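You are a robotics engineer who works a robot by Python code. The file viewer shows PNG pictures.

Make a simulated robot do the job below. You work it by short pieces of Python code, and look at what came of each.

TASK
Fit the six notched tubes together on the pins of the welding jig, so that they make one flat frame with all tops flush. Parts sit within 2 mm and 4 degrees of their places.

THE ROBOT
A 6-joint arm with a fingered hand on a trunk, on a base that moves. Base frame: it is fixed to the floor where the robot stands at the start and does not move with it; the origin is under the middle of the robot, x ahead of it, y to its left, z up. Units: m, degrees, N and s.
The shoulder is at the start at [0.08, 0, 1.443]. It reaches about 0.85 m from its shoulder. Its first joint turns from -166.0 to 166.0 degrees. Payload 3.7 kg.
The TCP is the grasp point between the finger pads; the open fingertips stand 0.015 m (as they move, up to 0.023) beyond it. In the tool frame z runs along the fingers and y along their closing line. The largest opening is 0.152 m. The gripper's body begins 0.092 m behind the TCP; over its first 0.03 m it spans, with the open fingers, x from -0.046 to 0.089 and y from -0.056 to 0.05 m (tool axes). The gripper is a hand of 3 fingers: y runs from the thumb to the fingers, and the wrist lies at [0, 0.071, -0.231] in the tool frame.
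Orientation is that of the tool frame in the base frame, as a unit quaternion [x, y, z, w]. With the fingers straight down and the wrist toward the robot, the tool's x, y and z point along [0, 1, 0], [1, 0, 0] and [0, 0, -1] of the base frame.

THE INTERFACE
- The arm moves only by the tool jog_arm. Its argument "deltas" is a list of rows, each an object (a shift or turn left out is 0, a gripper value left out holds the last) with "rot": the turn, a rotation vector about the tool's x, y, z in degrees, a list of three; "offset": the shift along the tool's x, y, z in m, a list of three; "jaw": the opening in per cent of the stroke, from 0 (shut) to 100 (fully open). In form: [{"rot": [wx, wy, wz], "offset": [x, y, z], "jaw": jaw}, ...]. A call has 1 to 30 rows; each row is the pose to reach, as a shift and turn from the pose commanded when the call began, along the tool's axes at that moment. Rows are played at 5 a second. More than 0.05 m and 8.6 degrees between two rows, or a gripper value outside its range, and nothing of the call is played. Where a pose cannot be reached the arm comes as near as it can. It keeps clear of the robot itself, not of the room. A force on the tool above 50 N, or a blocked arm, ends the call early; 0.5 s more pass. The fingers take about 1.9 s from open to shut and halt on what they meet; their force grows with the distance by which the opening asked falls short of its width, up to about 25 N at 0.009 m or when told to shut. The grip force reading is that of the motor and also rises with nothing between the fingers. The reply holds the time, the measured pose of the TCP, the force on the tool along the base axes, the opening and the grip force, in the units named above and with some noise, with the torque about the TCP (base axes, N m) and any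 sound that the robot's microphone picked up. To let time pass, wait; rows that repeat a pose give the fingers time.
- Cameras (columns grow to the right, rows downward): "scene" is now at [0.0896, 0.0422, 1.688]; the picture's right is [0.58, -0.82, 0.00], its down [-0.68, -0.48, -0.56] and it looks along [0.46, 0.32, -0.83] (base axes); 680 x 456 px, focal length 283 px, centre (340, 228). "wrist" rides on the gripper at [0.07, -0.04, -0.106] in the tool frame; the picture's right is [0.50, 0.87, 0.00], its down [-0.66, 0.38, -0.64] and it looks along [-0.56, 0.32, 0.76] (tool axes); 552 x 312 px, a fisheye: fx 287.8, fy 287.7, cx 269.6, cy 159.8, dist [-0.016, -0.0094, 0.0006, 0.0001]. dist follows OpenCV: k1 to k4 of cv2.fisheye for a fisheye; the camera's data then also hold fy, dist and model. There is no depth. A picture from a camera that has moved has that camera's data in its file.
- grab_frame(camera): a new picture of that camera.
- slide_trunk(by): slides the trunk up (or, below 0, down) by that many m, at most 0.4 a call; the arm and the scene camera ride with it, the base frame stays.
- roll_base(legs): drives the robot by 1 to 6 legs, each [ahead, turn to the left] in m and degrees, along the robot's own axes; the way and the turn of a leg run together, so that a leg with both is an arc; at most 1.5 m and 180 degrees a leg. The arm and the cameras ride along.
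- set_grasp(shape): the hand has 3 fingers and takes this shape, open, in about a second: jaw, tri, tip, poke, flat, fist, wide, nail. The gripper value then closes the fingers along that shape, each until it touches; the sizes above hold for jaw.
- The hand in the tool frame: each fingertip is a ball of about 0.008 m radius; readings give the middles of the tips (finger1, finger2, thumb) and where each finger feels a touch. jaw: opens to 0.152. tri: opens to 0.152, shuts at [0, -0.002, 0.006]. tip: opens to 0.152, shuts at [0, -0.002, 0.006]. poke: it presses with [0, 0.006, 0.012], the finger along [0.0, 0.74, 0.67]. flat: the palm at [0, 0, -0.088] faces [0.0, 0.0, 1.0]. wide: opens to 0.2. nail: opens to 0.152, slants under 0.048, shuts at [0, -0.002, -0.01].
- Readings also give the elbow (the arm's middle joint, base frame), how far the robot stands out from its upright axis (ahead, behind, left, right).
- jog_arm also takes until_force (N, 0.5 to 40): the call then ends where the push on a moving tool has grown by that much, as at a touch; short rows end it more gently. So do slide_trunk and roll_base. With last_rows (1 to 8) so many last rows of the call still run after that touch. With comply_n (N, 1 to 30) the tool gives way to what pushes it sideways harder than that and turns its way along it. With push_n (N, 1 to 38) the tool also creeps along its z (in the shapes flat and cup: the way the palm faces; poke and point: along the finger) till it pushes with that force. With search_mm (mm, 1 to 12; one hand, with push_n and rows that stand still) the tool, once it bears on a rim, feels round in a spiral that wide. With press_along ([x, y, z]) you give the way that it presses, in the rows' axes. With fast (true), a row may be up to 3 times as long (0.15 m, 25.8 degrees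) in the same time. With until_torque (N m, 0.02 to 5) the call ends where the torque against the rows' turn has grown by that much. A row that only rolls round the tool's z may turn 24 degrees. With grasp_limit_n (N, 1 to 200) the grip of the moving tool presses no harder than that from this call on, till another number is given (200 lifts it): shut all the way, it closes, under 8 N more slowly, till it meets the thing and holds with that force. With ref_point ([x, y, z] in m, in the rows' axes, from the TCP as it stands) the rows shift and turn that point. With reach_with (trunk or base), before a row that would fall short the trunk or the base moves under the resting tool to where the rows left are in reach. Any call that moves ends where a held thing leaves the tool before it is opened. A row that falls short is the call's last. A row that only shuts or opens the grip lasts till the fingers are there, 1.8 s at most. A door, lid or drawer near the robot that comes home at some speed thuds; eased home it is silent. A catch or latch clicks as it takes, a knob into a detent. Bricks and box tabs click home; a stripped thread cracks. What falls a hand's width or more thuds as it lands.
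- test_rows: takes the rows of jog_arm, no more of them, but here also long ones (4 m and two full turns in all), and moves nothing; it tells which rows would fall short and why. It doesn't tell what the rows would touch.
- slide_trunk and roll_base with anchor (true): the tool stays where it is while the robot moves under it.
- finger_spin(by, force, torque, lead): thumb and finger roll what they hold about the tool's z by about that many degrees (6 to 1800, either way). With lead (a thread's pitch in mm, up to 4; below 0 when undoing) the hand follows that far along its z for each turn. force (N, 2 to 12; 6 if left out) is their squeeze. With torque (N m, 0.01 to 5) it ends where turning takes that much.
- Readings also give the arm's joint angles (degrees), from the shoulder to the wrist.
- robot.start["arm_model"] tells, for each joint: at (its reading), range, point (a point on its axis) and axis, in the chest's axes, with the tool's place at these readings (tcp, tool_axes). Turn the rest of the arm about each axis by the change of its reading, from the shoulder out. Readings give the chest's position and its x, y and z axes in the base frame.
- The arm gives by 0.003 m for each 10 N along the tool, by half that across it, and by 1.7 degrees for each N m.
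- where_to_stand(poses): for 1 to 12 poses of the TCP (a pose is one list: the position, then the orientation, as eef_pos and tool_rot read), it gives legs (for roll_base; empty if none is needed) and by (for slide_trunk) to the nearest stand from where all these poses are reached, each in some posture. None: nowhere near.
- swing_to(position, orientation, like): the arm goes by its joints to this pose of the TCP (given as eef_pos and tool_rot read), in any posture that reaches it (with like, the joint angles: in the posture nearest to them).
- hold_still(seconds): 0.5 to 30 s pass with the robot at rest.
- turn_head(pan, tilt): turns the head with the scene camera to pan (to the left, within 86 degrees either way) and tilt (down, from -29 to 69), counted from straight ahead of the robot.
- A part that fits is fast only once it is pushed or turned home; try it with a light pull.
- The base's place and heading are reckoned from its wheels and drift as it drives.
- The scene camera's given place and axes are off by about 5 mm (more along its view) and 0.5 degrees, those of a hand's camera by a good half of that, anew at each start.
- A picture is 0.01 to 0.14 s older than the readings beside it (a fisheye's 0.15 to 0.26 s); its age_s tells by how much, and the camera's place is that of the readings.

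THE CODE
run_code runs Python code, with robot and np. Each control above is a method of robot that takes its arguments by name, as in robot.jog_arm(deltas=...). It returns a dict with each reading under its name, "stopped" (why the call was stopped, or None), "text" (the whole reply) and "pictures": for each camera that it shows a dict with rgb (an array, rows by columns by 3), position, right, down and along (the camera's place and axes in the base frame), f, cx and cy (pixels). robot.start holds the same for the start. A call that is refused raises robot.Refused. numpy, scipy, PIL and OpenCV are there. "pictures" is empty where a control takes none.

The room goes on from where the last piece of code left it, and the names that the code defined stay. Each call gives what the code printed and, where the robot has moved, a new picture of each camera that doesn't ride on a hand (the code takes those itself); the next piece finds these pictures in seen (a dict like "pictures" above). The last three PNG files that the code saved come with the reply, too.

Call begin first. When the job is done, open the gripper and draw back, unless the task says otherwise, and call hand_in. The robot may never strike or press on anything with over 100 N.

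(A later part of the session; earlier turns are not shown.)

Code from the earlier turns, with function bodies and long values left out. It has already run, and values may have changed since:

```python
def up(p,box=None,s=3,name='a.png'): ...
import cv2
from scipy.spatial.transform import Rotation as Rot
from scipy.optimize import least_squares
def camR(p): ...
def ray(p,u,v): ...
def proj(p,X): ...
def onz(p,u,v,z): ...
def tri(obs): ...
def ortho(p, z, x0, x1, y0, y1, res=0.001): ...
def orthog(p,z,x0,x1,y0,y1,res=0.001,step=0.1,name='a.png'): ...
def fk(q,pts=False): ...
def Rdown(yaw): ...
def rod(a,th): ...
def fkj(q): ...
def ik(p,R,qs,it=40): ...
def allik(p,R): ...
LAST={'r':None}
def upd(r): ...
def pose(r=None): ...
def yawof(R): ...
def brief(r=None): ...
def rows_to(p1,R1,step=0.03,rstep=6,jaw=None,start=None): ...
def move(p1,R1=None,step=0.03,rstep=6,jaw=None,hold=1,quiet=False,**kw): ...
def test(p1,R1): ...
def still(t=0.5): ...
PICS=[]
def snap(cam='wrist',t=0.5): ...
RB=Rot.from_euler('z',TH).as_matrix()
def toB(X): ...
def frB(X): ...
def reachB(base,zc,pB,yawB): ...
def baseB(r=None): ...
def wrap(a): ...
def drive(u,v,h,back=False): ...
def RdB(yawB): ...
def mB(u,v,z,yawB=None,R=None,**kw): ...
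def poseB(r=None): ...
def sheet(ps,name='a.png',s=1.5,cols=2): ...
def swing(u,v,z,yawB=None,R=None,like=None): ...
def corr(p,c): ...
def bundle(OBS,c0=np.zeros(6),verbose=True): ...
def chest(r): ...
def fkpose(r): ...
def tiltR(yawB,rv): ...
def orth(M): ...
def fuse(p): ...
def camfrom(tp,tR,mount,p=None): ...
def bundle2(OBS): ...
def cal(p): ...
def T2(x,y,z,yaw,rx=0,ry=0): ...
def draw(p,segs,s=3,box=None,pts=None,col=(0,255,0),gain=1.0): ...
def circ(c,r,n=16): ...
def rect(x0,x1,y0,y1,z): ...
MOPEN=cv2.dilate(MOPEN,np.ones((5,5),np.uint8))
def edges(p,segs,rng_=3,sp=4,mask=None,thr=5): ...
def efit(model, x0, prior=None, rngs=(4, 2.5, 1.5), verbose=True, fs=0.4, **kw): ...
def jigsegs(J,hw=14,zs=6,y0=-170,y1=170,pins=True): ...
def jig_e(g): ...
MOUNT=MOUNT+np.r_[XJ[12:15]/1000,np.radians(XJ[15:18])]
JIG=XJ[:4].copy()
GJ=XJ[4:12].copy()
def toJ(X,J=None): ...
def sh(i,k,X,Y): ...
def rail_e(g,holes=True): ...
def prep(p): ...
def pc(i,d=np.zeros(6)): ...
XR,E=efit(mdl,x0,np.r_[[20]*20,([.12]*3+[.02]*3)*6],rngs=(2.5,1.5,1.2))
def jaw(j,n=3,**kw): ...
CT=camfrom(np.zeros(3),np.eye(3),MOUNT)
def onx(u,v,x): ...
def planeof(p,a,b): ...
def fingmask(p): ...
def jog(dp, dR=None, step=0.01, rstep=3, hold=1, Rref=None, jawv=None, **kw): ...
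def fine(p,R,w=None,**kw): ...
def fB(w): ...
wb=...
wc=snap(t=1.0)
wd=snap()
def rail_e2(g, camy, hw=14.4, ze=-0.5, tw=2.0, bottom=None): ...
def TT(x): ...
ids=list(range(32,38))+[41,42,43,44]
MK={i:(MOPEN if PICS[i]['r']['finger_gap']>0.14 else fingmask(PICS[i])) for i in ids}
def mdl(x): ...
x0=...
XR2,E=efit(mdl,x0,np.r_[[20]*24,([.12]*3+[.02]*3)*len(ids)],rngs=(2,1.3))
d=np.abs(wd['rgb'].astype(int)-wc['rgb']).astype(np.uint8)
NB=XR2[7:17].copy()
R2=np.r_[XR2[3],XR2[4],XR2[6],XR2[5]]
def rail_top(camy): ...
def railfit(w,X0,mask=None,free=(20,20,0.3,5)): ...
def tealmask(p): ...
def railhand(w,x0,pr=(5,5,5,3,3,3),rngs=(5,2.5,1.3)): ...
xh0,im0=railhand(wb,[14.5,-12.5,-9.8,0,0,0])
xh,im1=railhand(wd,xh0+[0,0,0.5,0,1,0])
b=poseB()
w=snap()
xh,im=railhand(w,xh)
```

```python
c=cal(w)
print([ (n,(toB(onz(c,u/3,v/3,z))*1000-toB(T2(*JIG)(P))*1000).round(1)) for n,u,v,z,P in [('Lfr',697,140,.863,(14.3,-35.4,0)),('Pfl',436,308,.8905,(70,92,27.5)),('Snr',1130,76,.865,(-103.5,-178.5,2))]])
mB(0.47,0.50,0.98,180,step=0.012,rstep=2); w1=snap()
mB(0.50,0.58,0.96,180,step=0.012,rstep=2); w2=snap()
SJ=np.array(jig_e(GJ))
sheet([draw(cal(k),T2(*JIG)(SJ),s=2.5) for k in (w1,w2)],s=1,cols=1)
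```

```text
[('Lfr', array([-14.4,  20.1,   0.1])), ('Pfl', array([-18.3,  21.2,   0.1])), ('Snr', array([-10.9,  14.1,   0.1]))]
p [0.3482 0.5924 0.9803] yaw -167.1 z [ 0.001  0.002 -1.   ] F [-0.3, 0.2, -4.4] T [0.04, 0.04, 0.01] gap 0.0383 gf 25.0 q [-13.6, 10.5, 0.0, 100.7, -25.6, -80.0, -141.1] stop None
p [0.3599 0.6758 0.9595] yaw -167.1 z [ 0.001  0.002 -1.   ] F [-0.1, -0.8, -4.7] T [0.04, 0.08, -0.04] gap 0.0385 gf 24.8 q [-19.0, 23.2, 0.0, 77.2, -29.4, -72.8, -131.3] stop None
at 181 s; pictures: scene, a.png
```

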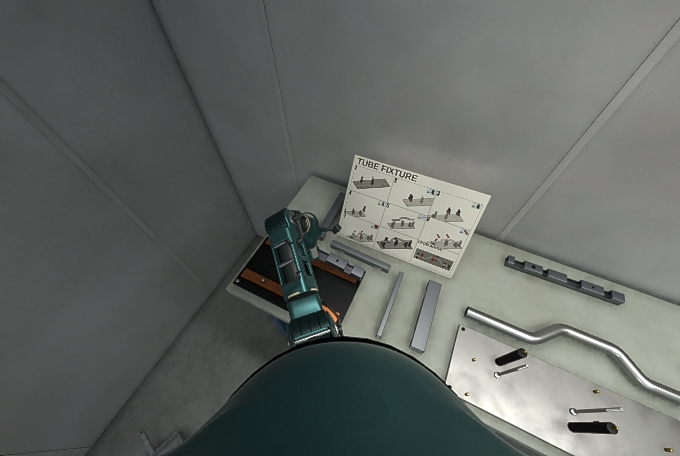

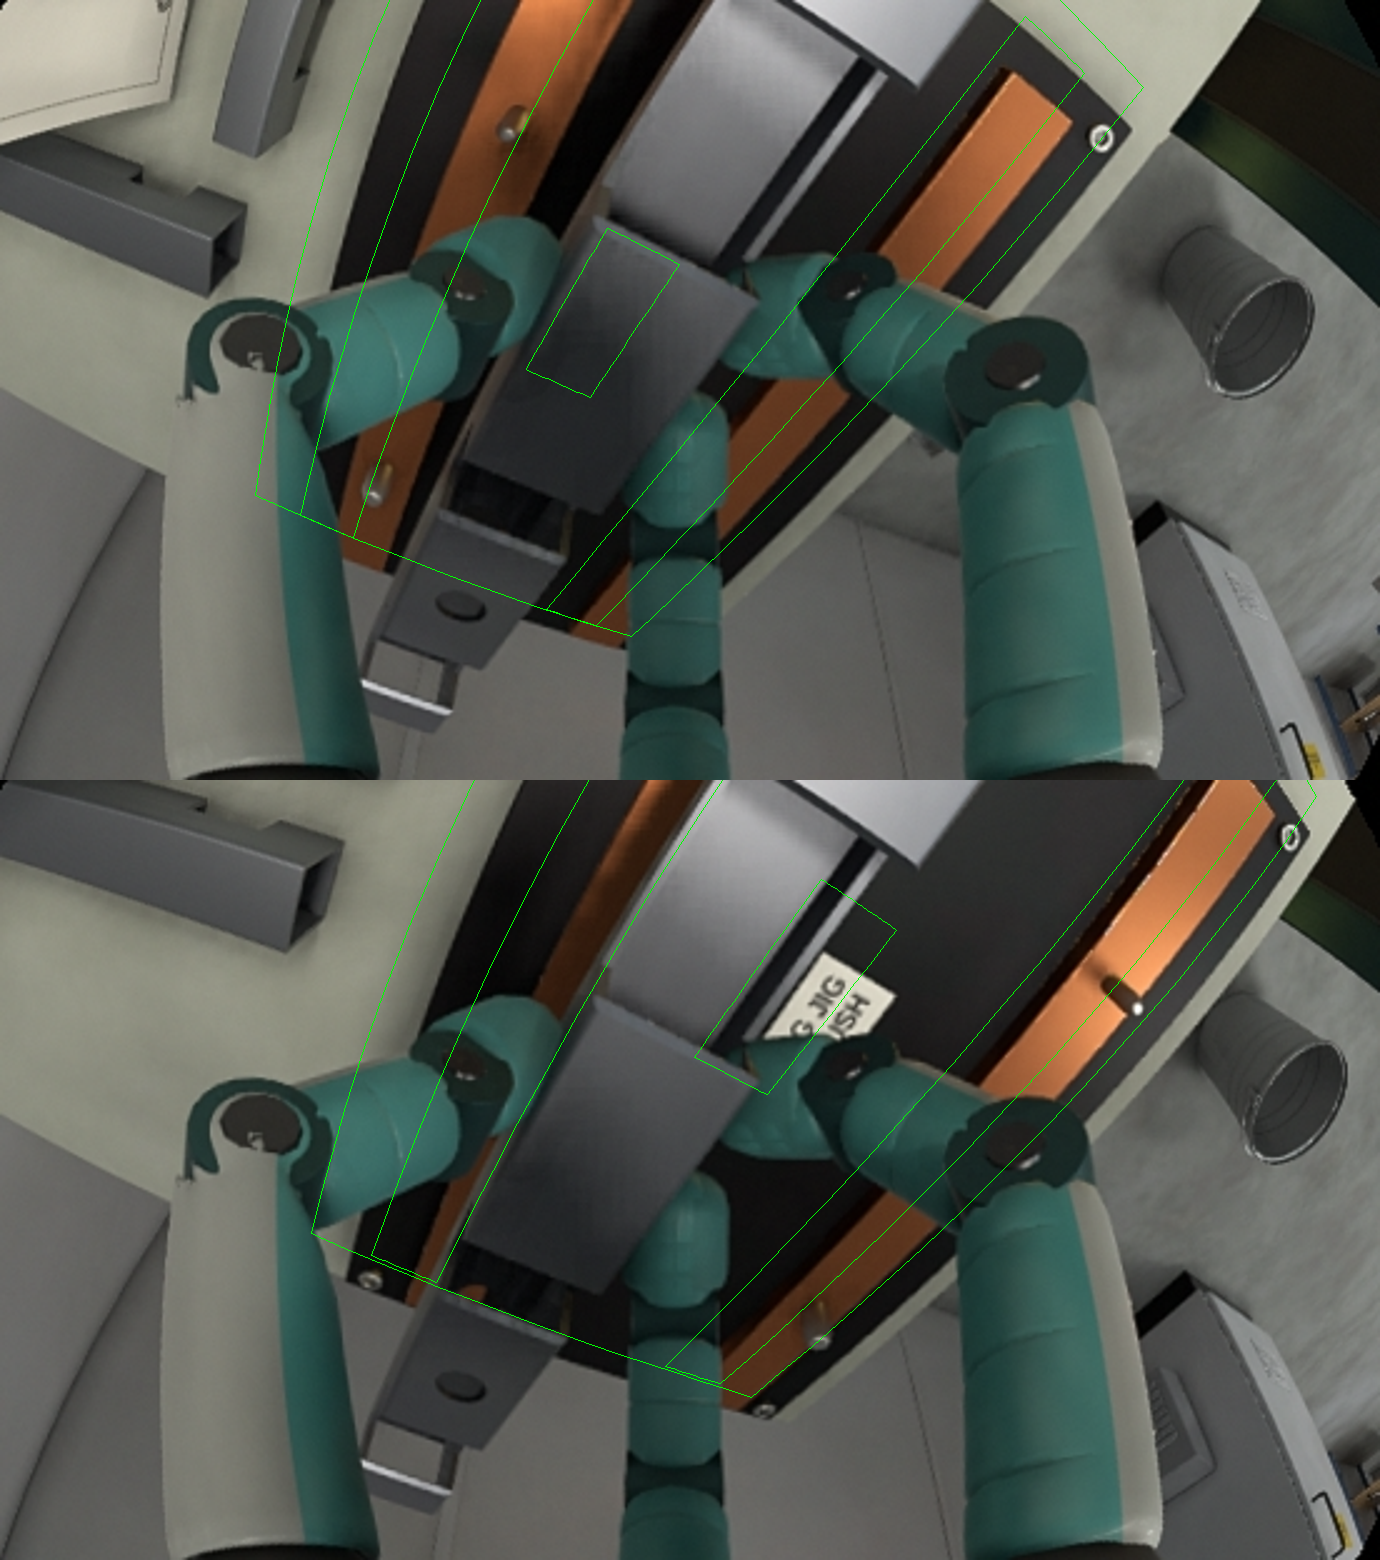

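```python
JP3=dict(Lfr=(14.3,-35.4,0),Lnr=(-14.3,-35.4,0),Lfl=(14.3,35.4,0),Lnl=(-14.3,35.4,0),Pfl=(70,92,27.5),Pnl=(-70,92,27.5),Pfr=(70,-83,27.5),Pnr=(-70,-83,27.5),Snr=(-103.5,-178.5,2),Snl=(-103.5,178.5,2),Sfr=(103.5,-178.5,2),Sfl=(103.5,178.5,2))
def jiginit(obs,J0):
    f=lambda x:np.concatenate([proj(cal(w),T2(x[0],x[1],J0[2],x[2])(JP3[n]))-[u,v] for w,n,u,v in obs])
    s=least_squares(f,J0[[0,1,3]]); print(s.x.round(2),np.abs(s.fun).max()); return np.r_[s.x[:2],J0[2],s.x[2]]
def boxmask(Tf,hx,hy,h=30,pad=7):
    m=np.zeros((312,552),np.uint8); ys=np.linspace(-hy,hy,18)
    for a,b in zip(ys[:-1],ys[1:]):
        P=np.array([(x,y,z) for x in(-hx,hx) for y in(a,b) for z in(0,-h)]); uv=proj(CT,Tf(P))
        cv2.fillConvexPoly(m,cv2.convexHull(uv.round().astype(np.int32)),1)
    return cv2.dilate(m,np.ones((pad,pad),np.uint8))
def jigfit(wl,J0,masks,S=None,rngs=(3,1.5)):
    S=SJ if S is None else S
    for w in wl: prep(w)
    cs=[cal(w) for w in wl]
    x,E=efit(lambda x:[(c,T2(*x)(S),m) for c,m in zip(cs,masks)],J0,(20,20,0.2,5),rngs=rngs)
    return x,[draw(c,T2(*x)(S),s=2.5,pts=e[:,2:4]) for c,e in zip(cs,E)]
J1=jiginit([(w1,'Snr',1101/2.5,138/2.5),(w1,'Pfr',507/2.5,134/2.5),(w1,'Pfl',373/2.5,497/2.5),(w2,'Pnr',1137/2.5,(1008-780)/2.5),(w2,'Lfr',823/2.5,(953-780)/2.5),(w2,'Sfl',371/2.5,500/2.5),(w2,'Snl',763/2.5,630/2.5)],JIG)
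mk=lambda w:fingmask(w)|boxmask(TT(xh),15,170)
for k in (w1,w2): jigfit([k],J1,[mk(k)])
JIG,ims=jigfit([w1,w2],J1,[mk(w1),mk(w2)])
xh,_=railhand(w1,xh); xh,_=railhand(w2,xh)
def toolfor(Tf,xj,yj,zj,yawj=0,J=None):
    # tool pose that puts the held part's frame at (xj,yj,zj) of the jig, level
    J=JIG if J is None else J
    Rw=RB@Rot.from_euler('z',J[3]+yawj,degrees=True).as_matrix(); pw=T2(*J)([xj,yj,zj])
    Rt=Rw@Tf.R.T; return pw-Rt@Tf.t,Rt
def partinjig(w,Tf,J=None):
    J=JIG if J is None else J
    tp,tR=fuse(w); Rj=(RB@Rot.from_euler('z',J[3],degrees=True).as_matrix()).T@tR@Tf.R
    return np.r_[toJ(tp+tR@Tf.t,J),Rot.from_matrix(Rj).as_euler('ZXY',degrees=True)].round(2)
p_,R_=toolfor(TT(xh),70,0,40+18+12)
fine(p_,R_,w2,step=0.008,rstep=1); w=snap(t=1)
xh,im=railhand(w,xh); Jw,ims=jigfit([w],JIG,[mk(w)])
print(partinjig(w,TT(xh)),partinjig(w,TT(xh),Jw))
sheet([im,ims[0]],s=1,cols=1)
```

```text
[446.42 591.28   2.  ] 1.28680724412078
n 257 mad 0.18 x [447.22 591.45 862.98   2.  ] sd [0.07 0.12 0.13 0.03]
n 269 mad 0.13 x [447.53 590.57 863.65   1.96] sd [0.07 0.15 0.1  0.03]
n 521 mad 0.22 x [447.35 591.29 863.37   1.96] sd [0.05 0.11 0.08 0.02]
n 205 mad 0.21 x [ 14.06 -12.44  -8.82  -0.42   2.83  -0.8 ] sd [0.06 0.08 0.14 0.04 0.08 0.21]
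n 204 mad 0.36 x [ 14.07 -13.25  -8.95  -0.58   2.83   2.22] sd [0.06 0.08 0.16 0.04 0.1  0.29]
n 204 mad 0.29 x [ 14.05 -12.9   -8.92  -0.42   2.92   1.12] sd [0.05 0.1  0.13 0.05 0.08 0.29]
n 246 mad 0.13 x [447.84 591.4  863.64   1.97] sd [0.07 0.1  0.08 0.03]
[69.23  0.17 69.57 -0.27  0.07 -1.05] [68.73  0.07 69.3  -0.28  0.07 -1.05]
at 184 s; pictures: scene, a.png
```

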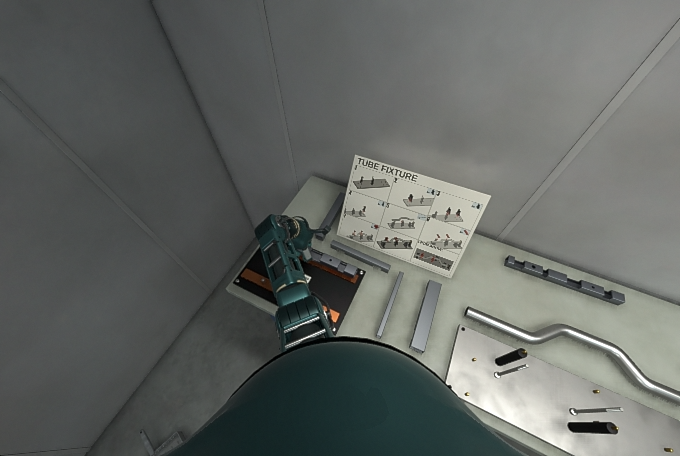

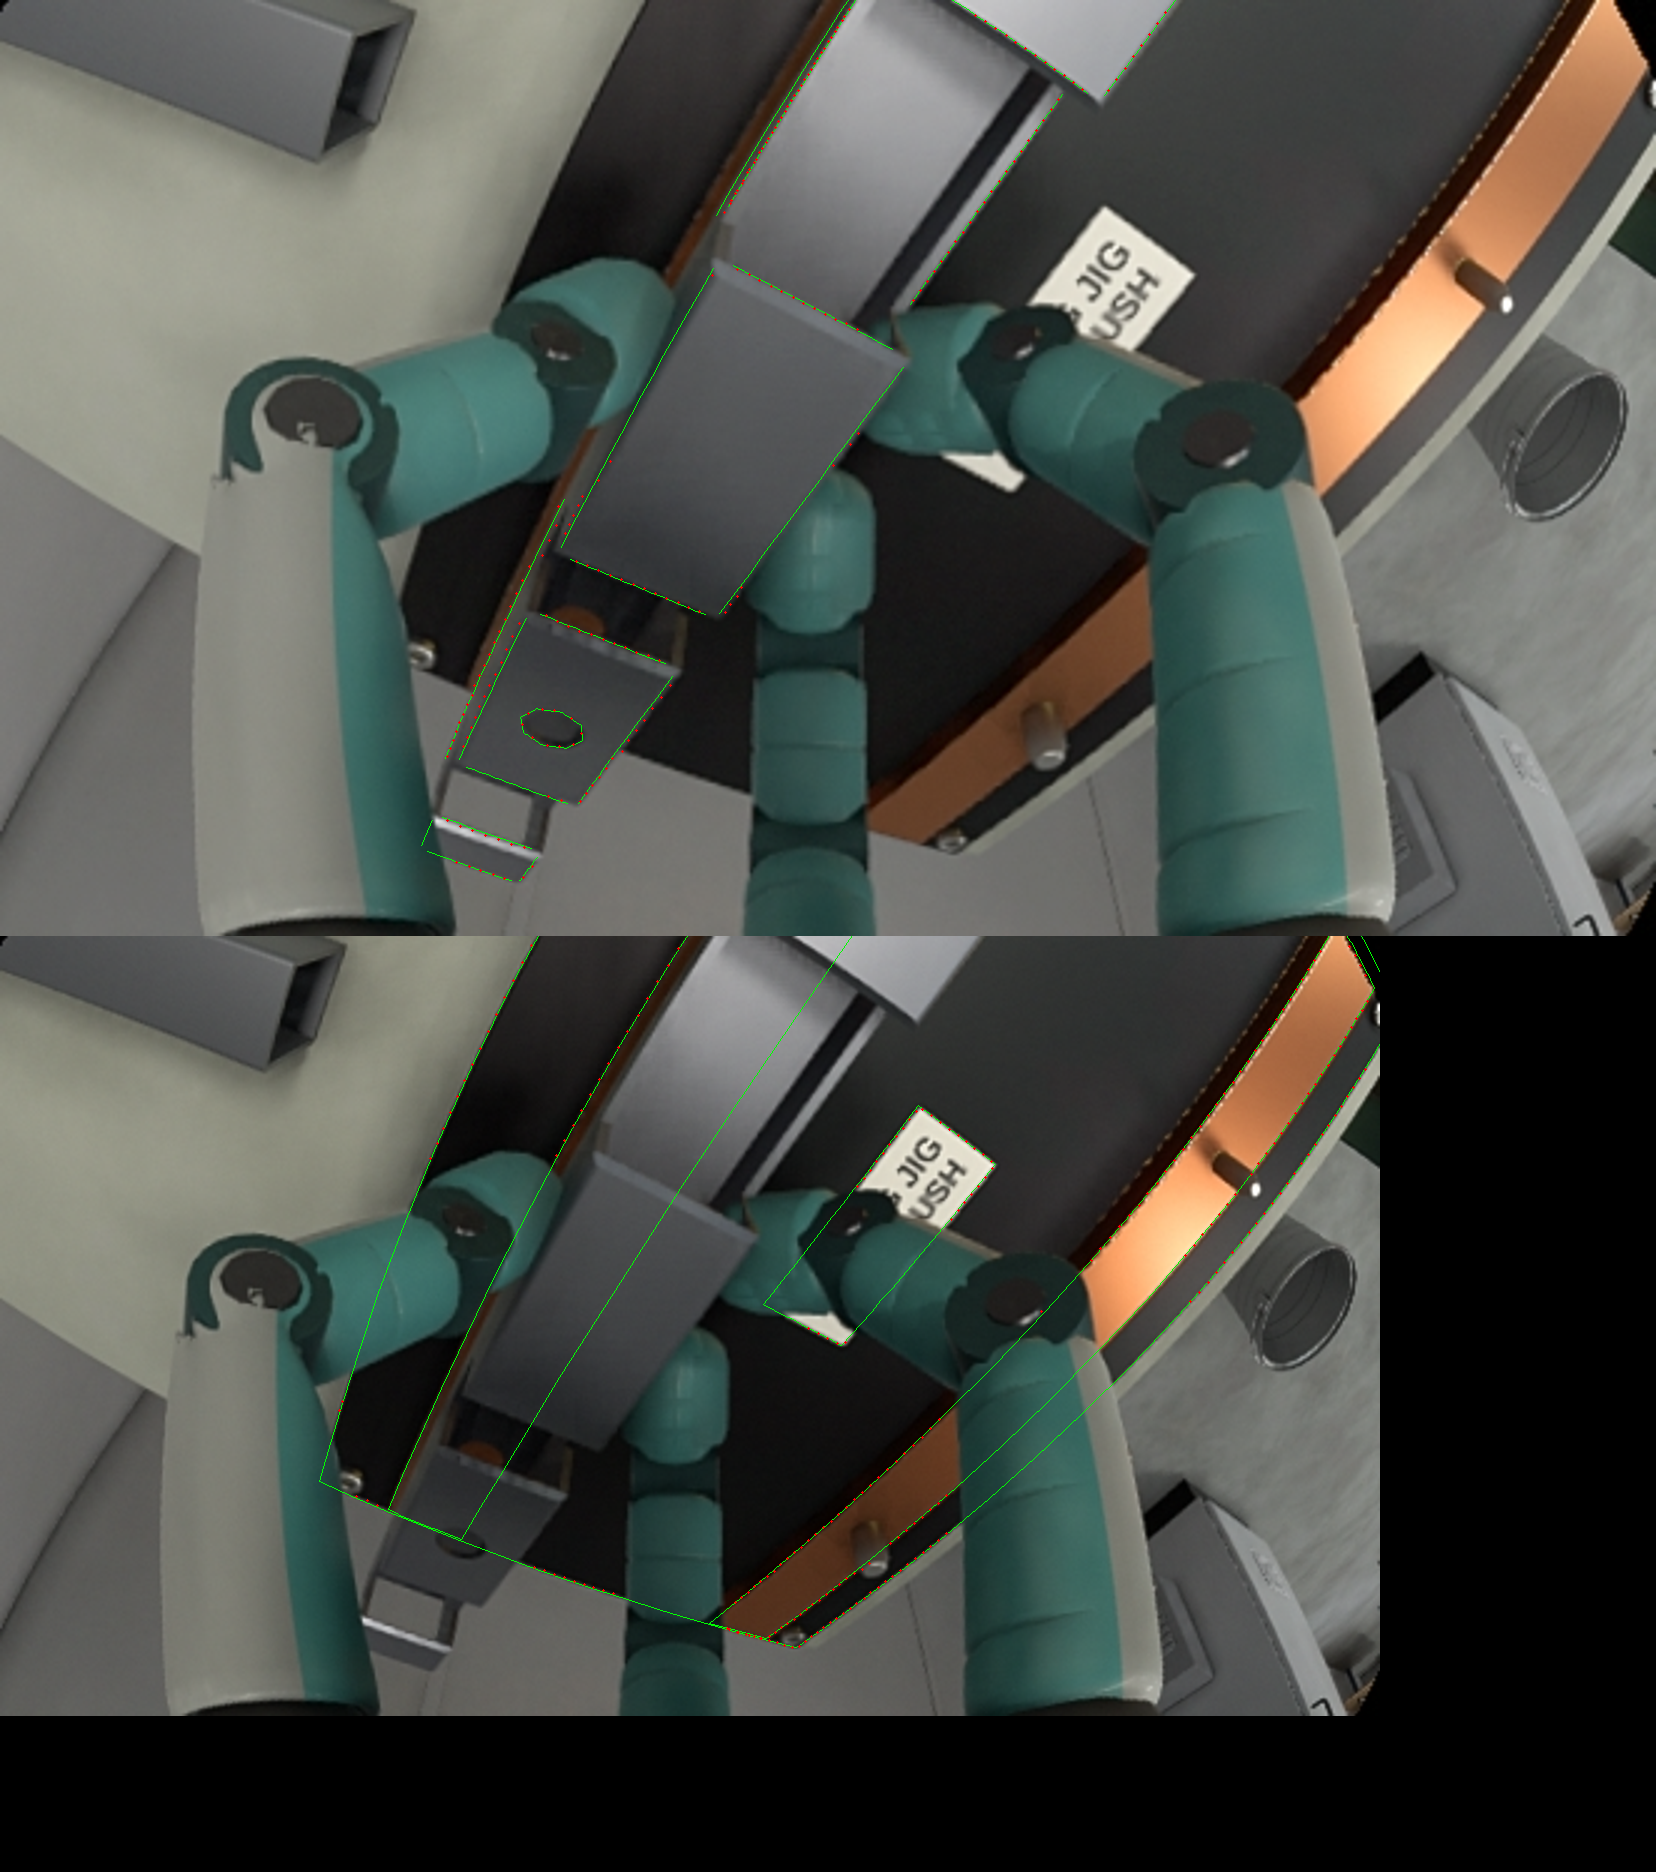

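```python
xh=np.array([14.06,-12.44,-8.85,-0.42,2.9,-0.6])
p_,R_=toolfor(TT(xh),70,0,61.5,J=Jw)
fine(p_,R_,w,step=0.003,rstep=1); w=snap(t=1)
x_,im=railhand(w,xh,pr=(5,5,5,3,3,0.1),rngs=(2,1.3)); Jw,ims=jigfit([w],JIG,[mk(w)])
print(partinjig(w,TT(xh)),partinjig(w,TT(xh),Jw),w['r']['mean force'])
im.save('a.png')
```

```text
n 199 mad 0.20 x [ 14.07 -12.51  -9.04  -0.35   2.9   -0.64] sd [0.06 0.05 0.14 0.04 0.09 0.12]
n 269 mad 0.16 x [447.36 591.56 863.71   1.93] sd [0.07 0.09 0.08 0.04]
[68.49  0.02 62.52  0.12 -0.05  0.07] [68.47 -0.21 62.18  0.15 -0.05  0.07] [0.0, 0.0, -4.73]
at 187 s; pictures: scene, a.png
```

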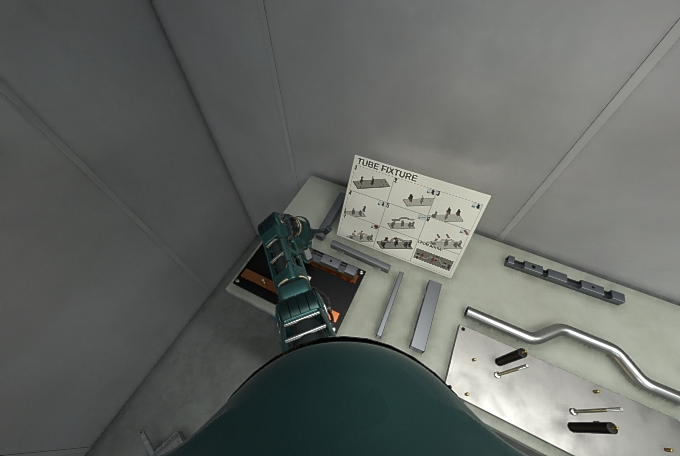

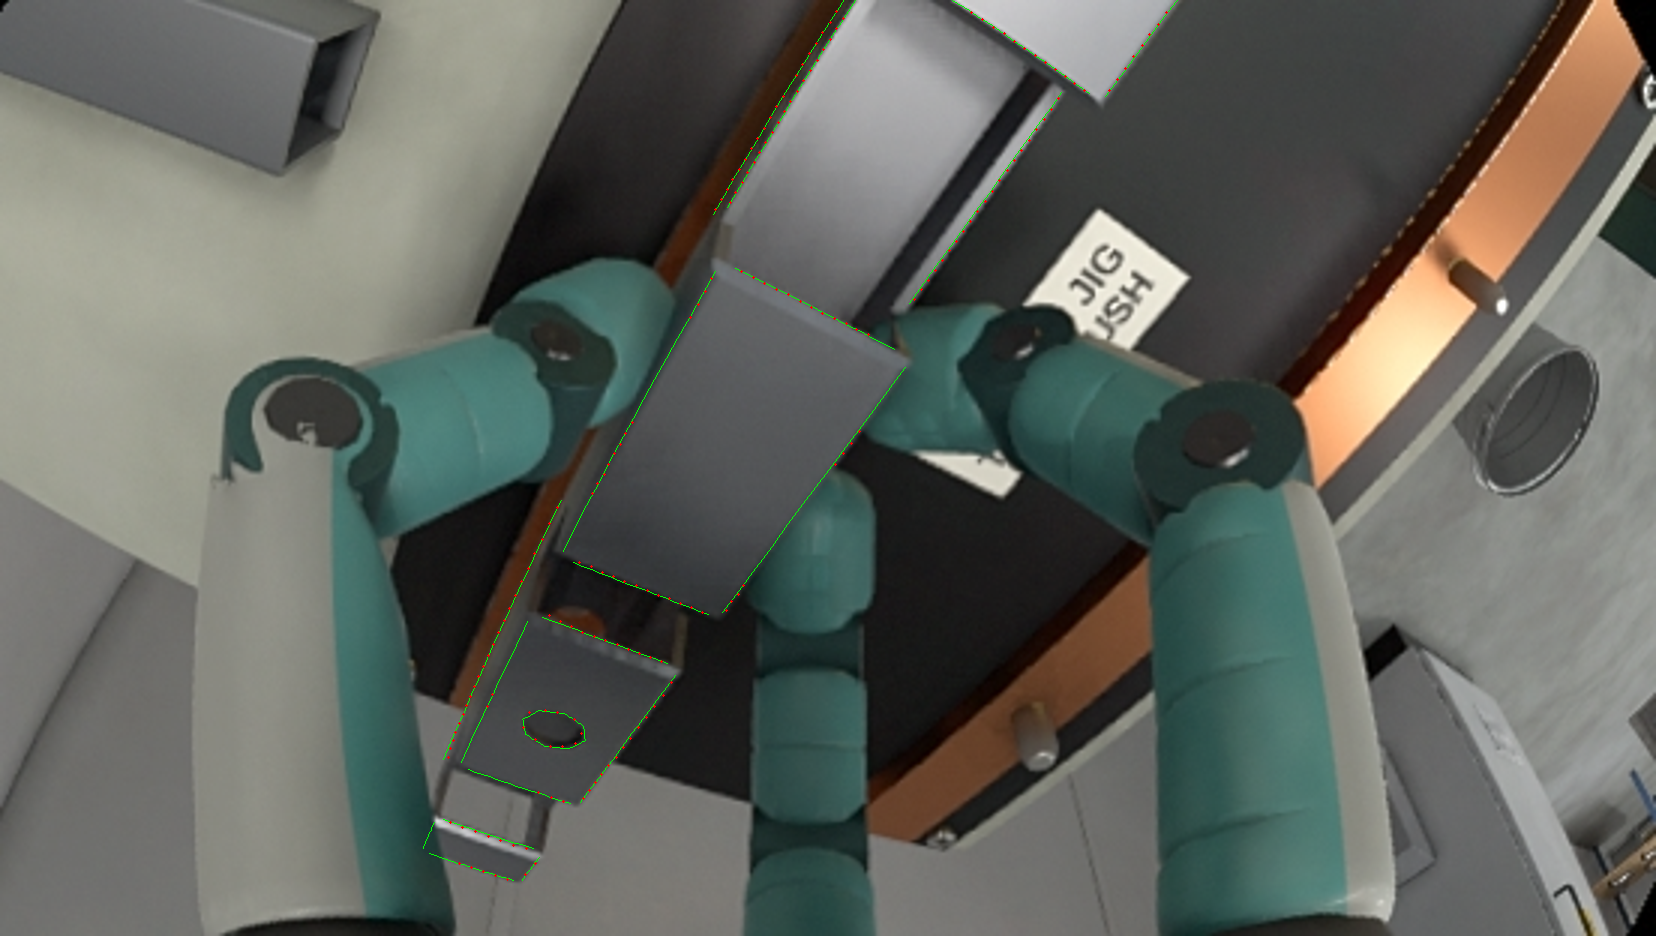

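```python
def jJ(dx,dy,dz,dyaw=0,**kw):
    Rj=RB@Rot.from_euler('z',JIG[3],degrees=True).as_matrix()
    return jog(Rj@np.array([dx,dy,dz])/1000,Rot.from_euler('z',dyaw,degrees=True).as_matrix(),**kw)
def look(Tf,mkf,t=0.7,S=None):
    w=snap(t=t); Jw,ims=jigfit([w],JIG,[mkf(w)],S=S); a=partinjig(w,Tf,Jw); print('  part',a,'F',w['r']['mean force'],'T',w['r']['wrist_torque']); return w,a
jJ(1.5,0.2,-1.5,step=0.001); w,a=look(TT(xh),mk)
if abs(a[0]-70)>0.6 or abs(a[1])>0.6:
    jJ(70-a[0],-a[1],0,step=0.001); w,a=look(TT(xh),mk)
if abs(a[0]-70)<0.9 and abs(a[1])<0.9:
    r=jJ(0,0,-8,step=0.001,until_force=6); brief(r); w,a=look(TT(xh),mk)
x_,im=railhand(w,xh,pr=(5,5,5,3,3,0.1),rngs=(2,1.3)); im.save('a.png')
```

```text
n 235 mad 0.13 x [447.56 590.91 863.03   1.99] sd [0.08 0.1  0.09 0.04]
  part [70.57 -0.25 60.65  0.12 -0.06 -0.01] F [0.15, 0.01, -4.87] T [0.03, 0.06, 0.02]
p [0.3576 0.7032 0.9059] yaw -164.7 z [ 0.003 -0.052 -0.999] F [0.5, 0.8, -4.0] T [0.06, 0.06, 0.02] gap 0.0385 gf 25.0 q [-21.3, 30.9, 0.0, 52.6, -34.1, -60.6, -123.3] stop None
n 223 mad 0.12 x [447.57 591.17 863.32   2.05] sd [0.08 0.09 0.08 0.04]
  part [70.28 -0.7  52.75  0.06 -0.02  0.03] F [-0.76, 0.77, -4.6] T [0.07, 0.09, 0.0]
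n 198 mad 0.25 x [ 14.06 -12.47  -8.99  -0.32   2.97  -0.57] sd [0.06 0.06 0.15 0.04 0.09 0.11]
at 192 s; pictures: scene, a.png
```

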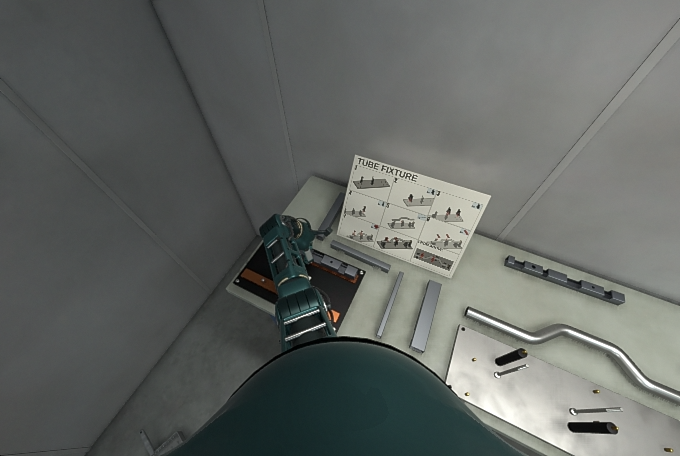

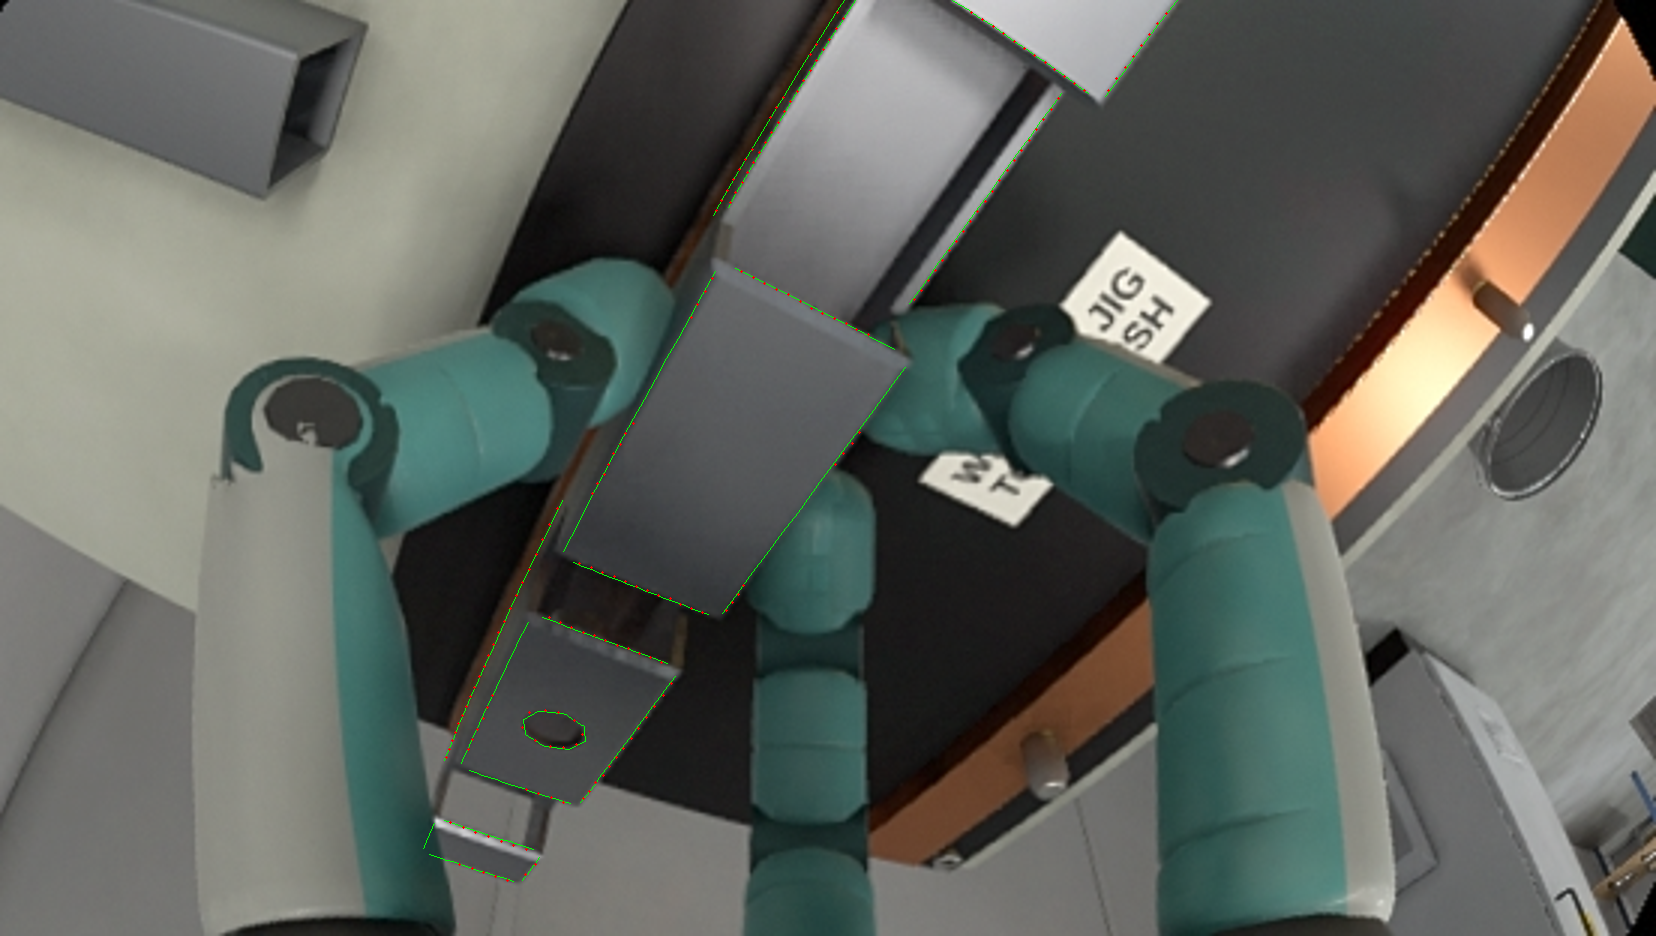

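```python
r=jJ(-0.2,0.4,-16,step=0.001,until_force=6); brief(r); w,a=look(TT(xh),mk)
x_,im=railhand(w,xh,pr=(5,5,5,3,3,0.1),rngs=(3,1.3)); im.save('a.png')
```

```text
p [0.3579 0.703  0.8937] yaw -164.6 z [ 0.004 -0.054 -0.999] F [-0.2, 0.6, -1.5] T [0.02, -0.03, -0.08] gap 0.0389 gf 24.8 q [-21.5, 32.1, 0.0, 47.4, -35.7, -57.4, -120.4] stop stopped in row 18: the force on the tool changed by as much as was asked; the commanded pose now lies on the row's line, as far along as the tool got
n 214 mad 0.13 x [447.23 591.16 863.66   2.03] sd [0.1  0.08 0.09 0.04]
  part [70.41  0.11 39.95  0.04 -0.11 -0.09] F [-0.49, -0.4, -1.82] T [0.05, -0.02, -0.08]
n 172 mad 0.30 x [ 14.13 -12.34  -9.19  -0.37   2.99  -0.51] sd [0.06 0.08 0.15 0.07 0.09 0.26]
at 197 s; pictures: scene, a.png
```

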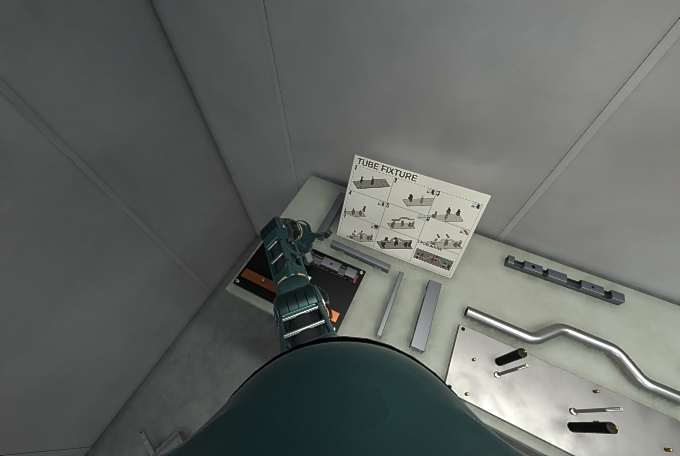

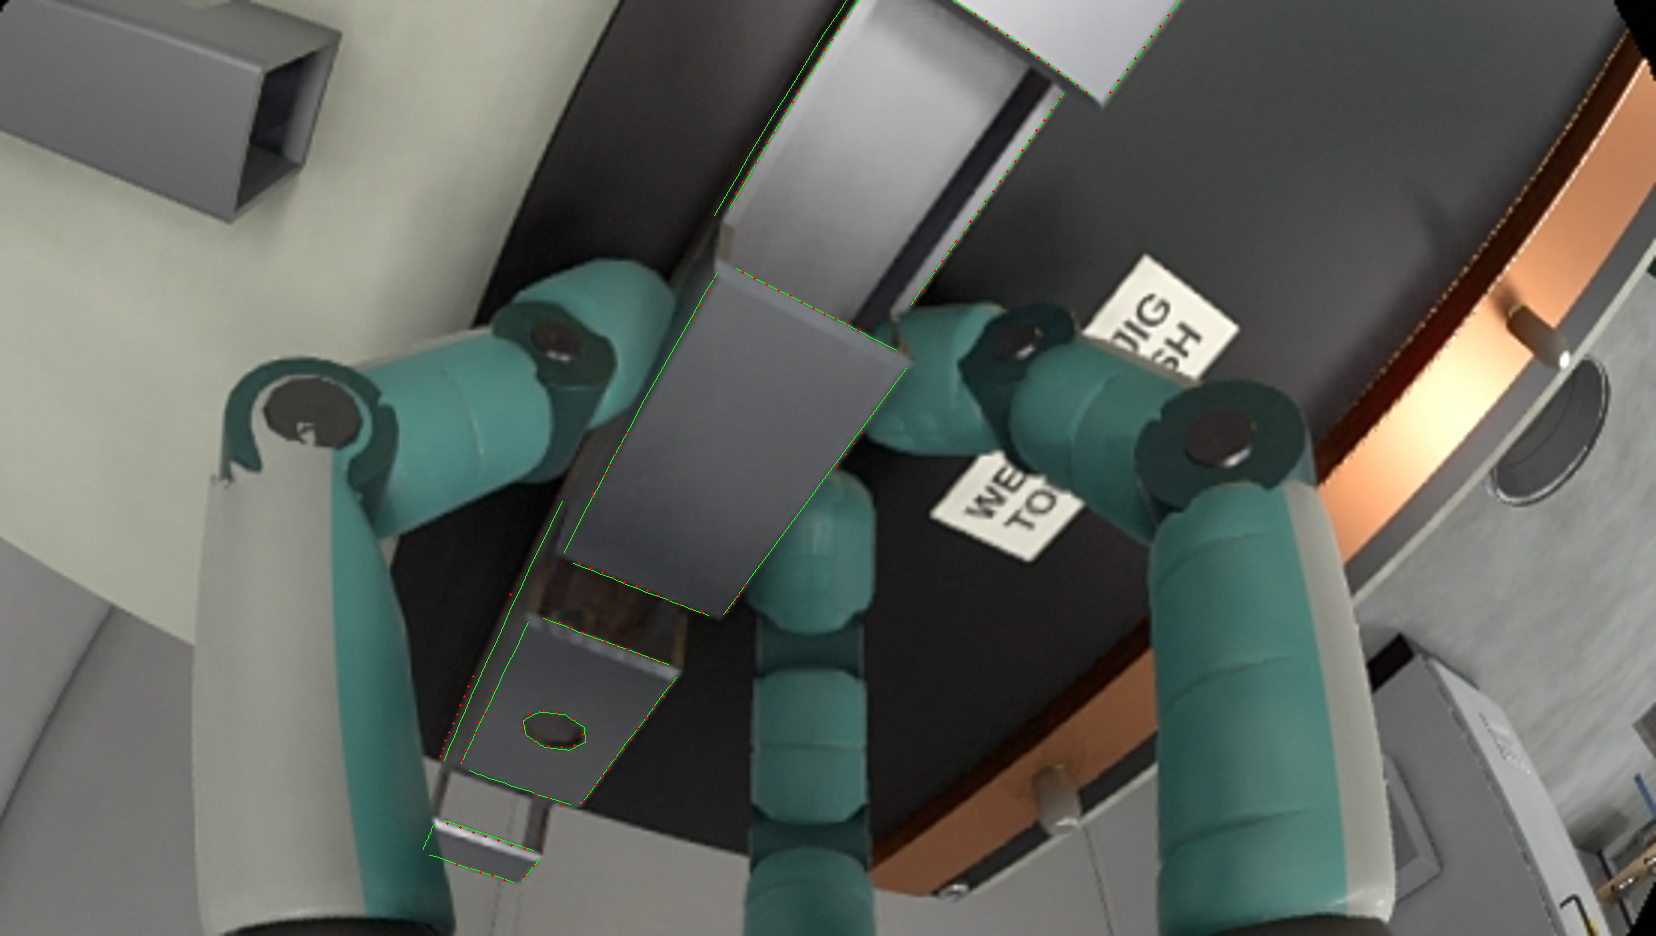

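```python
r=jaw(0,3,grasp_limit_n=4); brief(r); print(r['fingertips'])
r=jaw(44,3); brief(r); print(r['fingertips'],r.get('touch'))
r=jJ(-3,0,3,step=0.003)
r=jJ(0,0,50,step=0.008,until_force=5); brief(r)
jaw(100,3,grasp_limit_n=200)
mB(0.47,0.56,0.98,180); w=snap()
Jw,ims=jigfit([w],JIG,[MOPEN]); c=T2(*Jw)([70,0,40]); c=toB(c)*1000
x,im=railfit(w,np.r_[c,Jw[3]],MOPEN); print(toJ(frB(x[:3]/1000),Jw),x[3]-Jw[3]); im.save('a.png')
```

```text
p [0.3584 0.704  0.8953] yaw -164.8 z [ 0.004 -0.054 -0.999] F [2.2, 2.4, -1.3] T [0.0, -0.01, -0.03] gap 0.039 gf 4.3 q [-21.4, 32.4, 0.0, 47.2, -35.7, -57.5, -120.4] stop None
[[0.0192, 0.0114, 0.0048], [-0.0204, 0.0122, 0.0052], [-0.0004, -0.031, 0.0059]]
p [0.359  0.7023 0.8958] yaw -164.6 z [ 0.004 -0.054 -0.999] F [0.3, 0.4, -0.5] T [-0.02, 0.01, -0.03] gap 0.0673 gf 0.0 q [-21.4, 32.2, 0.0, 47.5, -35.5, -57.6, -120.8] stop None
[[0.0361, 0.0211, 0.0063], [-0.0366, 0.0211, 0.0059], [-0.0002, -0.0419, 0.0054]] None
p [0.3556 0.7027 0.9462] yaw -164.6 z [ 0.004 -0.054 -0.999] F [0.8, -0.3, 0.0] T [-0.04, -0.04, 0.05] gap 0.0673 gf 0.1 q [-21.7, 29.3, 0.0, 64.0, -31.9, -69.1, -128.9] stop None
p [0.3323 0.6496 0.9806] yaw -167.2 z [ 0.001  0.007 -1.   ] F [-0.4, -0.3, 0.7] T [0.01, 0.0, 0.01] gap 0.1518 gf 0.2 q [-20.3, 17.3, 0.0, 91.0, -29.0, -80.3, -133.9] stop None
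n 398 mad 0.18 x [447.2  591.18 863.19   1.96] sd [0.07 0.15 0.12 0.03]
n 87 mad 0.14 x [516.11 593.   904.03   2.02] sd [0.09 0.17 0.26 0.08]
[68.93866295 -0.52742835 40.83917795] 0.06424116608390573
at 207 s; pictures: scene, a.png
```

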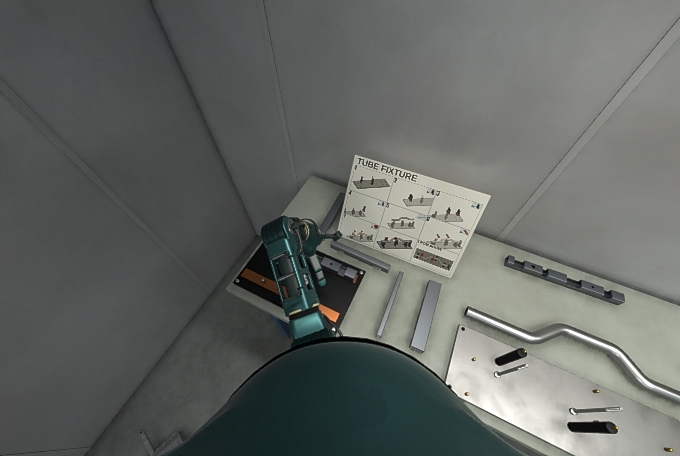

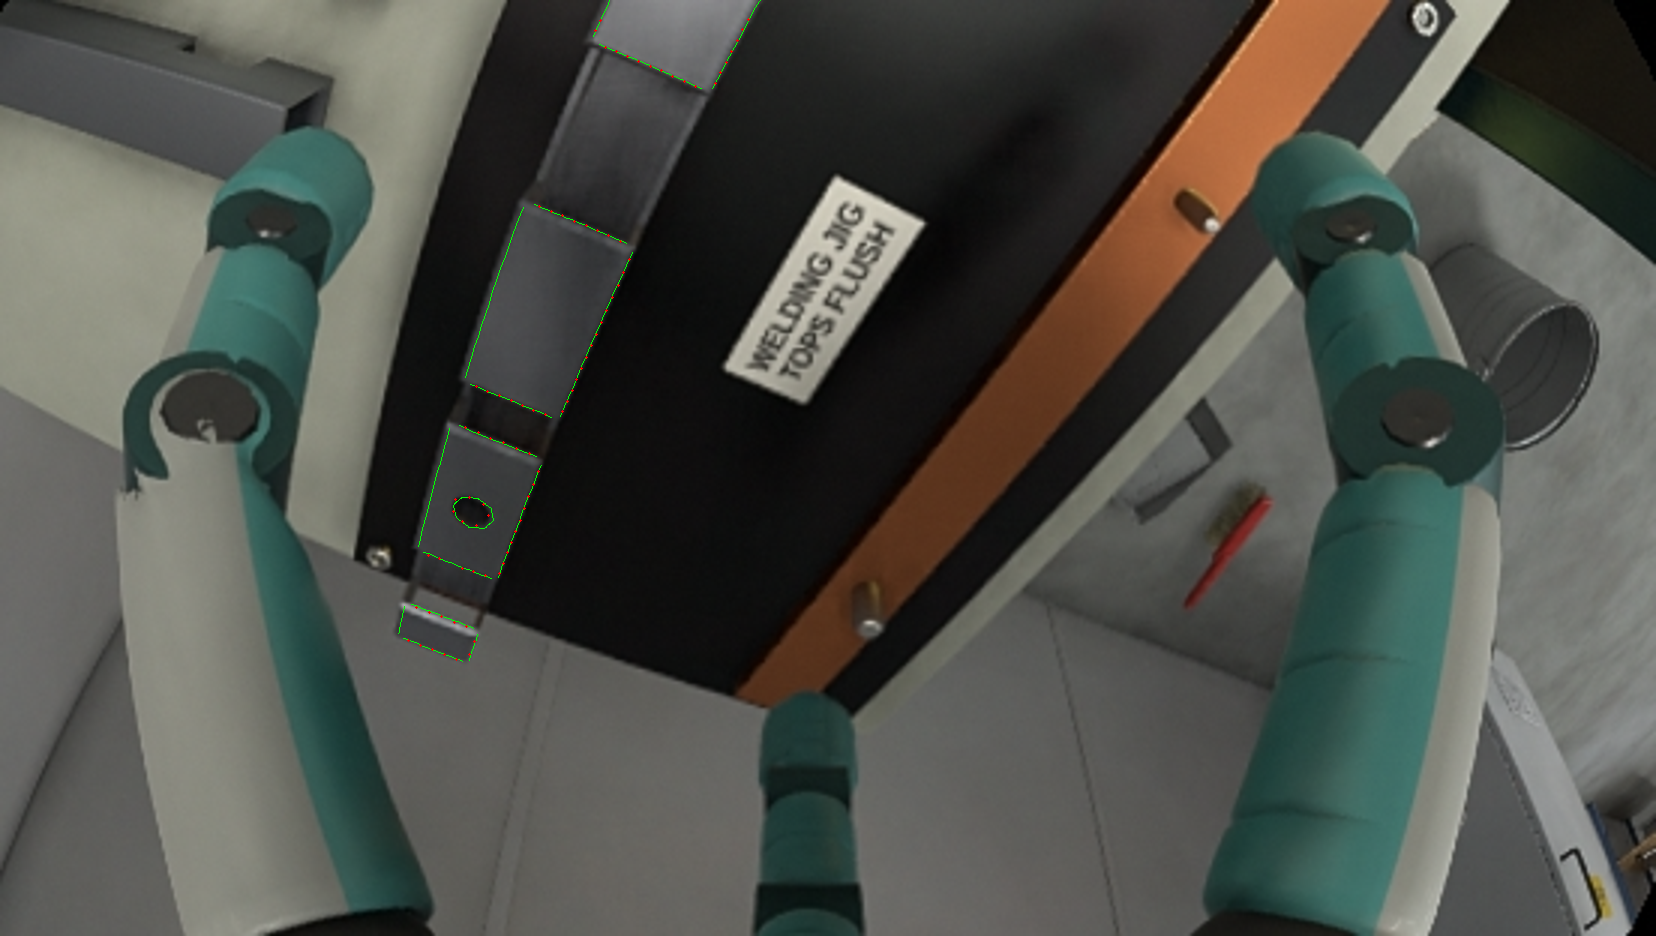

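```python
JIG0=np.array([461.74,572.78,862.85,-0.05])
def cur(u,v,h=0):
    a=JIG[3]-JIG0[3]; R=Rot.from_euler('z',a,degrees=True).as_matrix()[:2,:2]
    p=R@(np.array([u,v])-JIG0[:2]/1000)+JIG[:2]/1000; return p[0],p[1],h+a
def nav(u,v,h,back=False):
    a,b,c=cur(u,v,h or 0); return drive(a,b,None if h is None else c,back)
jaw(40)
mB(0.44,0.49,1.12,183)
nav(0.02,-0.33,None)
nav(0.27,-0.45,15)
upd(robot.turn_head(pan=25,tilt=55))
print(poseB())
u,v,h=cur(0.77,-0.27,165)
mB(u,v,0.97,h); w=snap()
u,v,h=cur(R2[0]/1000,R2[1]/1000,R2[3]); R2c=np.array([u*1000,v*1000,882.1,h])
draw(cal(w),T2(*R2c)(np.array(rail_top(-100))),s=3).save('a.png')
```

```text
p [0.3181 0.5756 1.1216] yaw -164.6 z [ 0. -0. -1.] F [-0.3, 0.2, 0.0] T [-0.02, 0.0, 0.02] gap 0.0616 gf 0.0 q [-15.9, 17.8, 0.0, 125.5, -26.6, -108.9, -155.4] stop None
[[0.0, -121.084], [0.553, 0.0]] -> [  0.053  -0.317 -91.3  ] None
[[0.0, 64.451], [0.268, 0.0], [0.0, 43.863]] -> [ 0.292 -0.429 16.9  ] None
[  0.70771188  -0.24272436   1.1219     171.49619175]
p [ 0.8188 -0.0624  0.9704] yaw 180.0 z [ 0.  0. -1.] F [-0.4, 0.3, 0.0] T [-0.06, 0.0, 0.0] gap 0.0616 gf 0.0 q [-10.4, 17.0, 0.0, 89.1, -25.4, -74.9, -140.0] stop None
at 232 s; pictures: scene, a.png
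```

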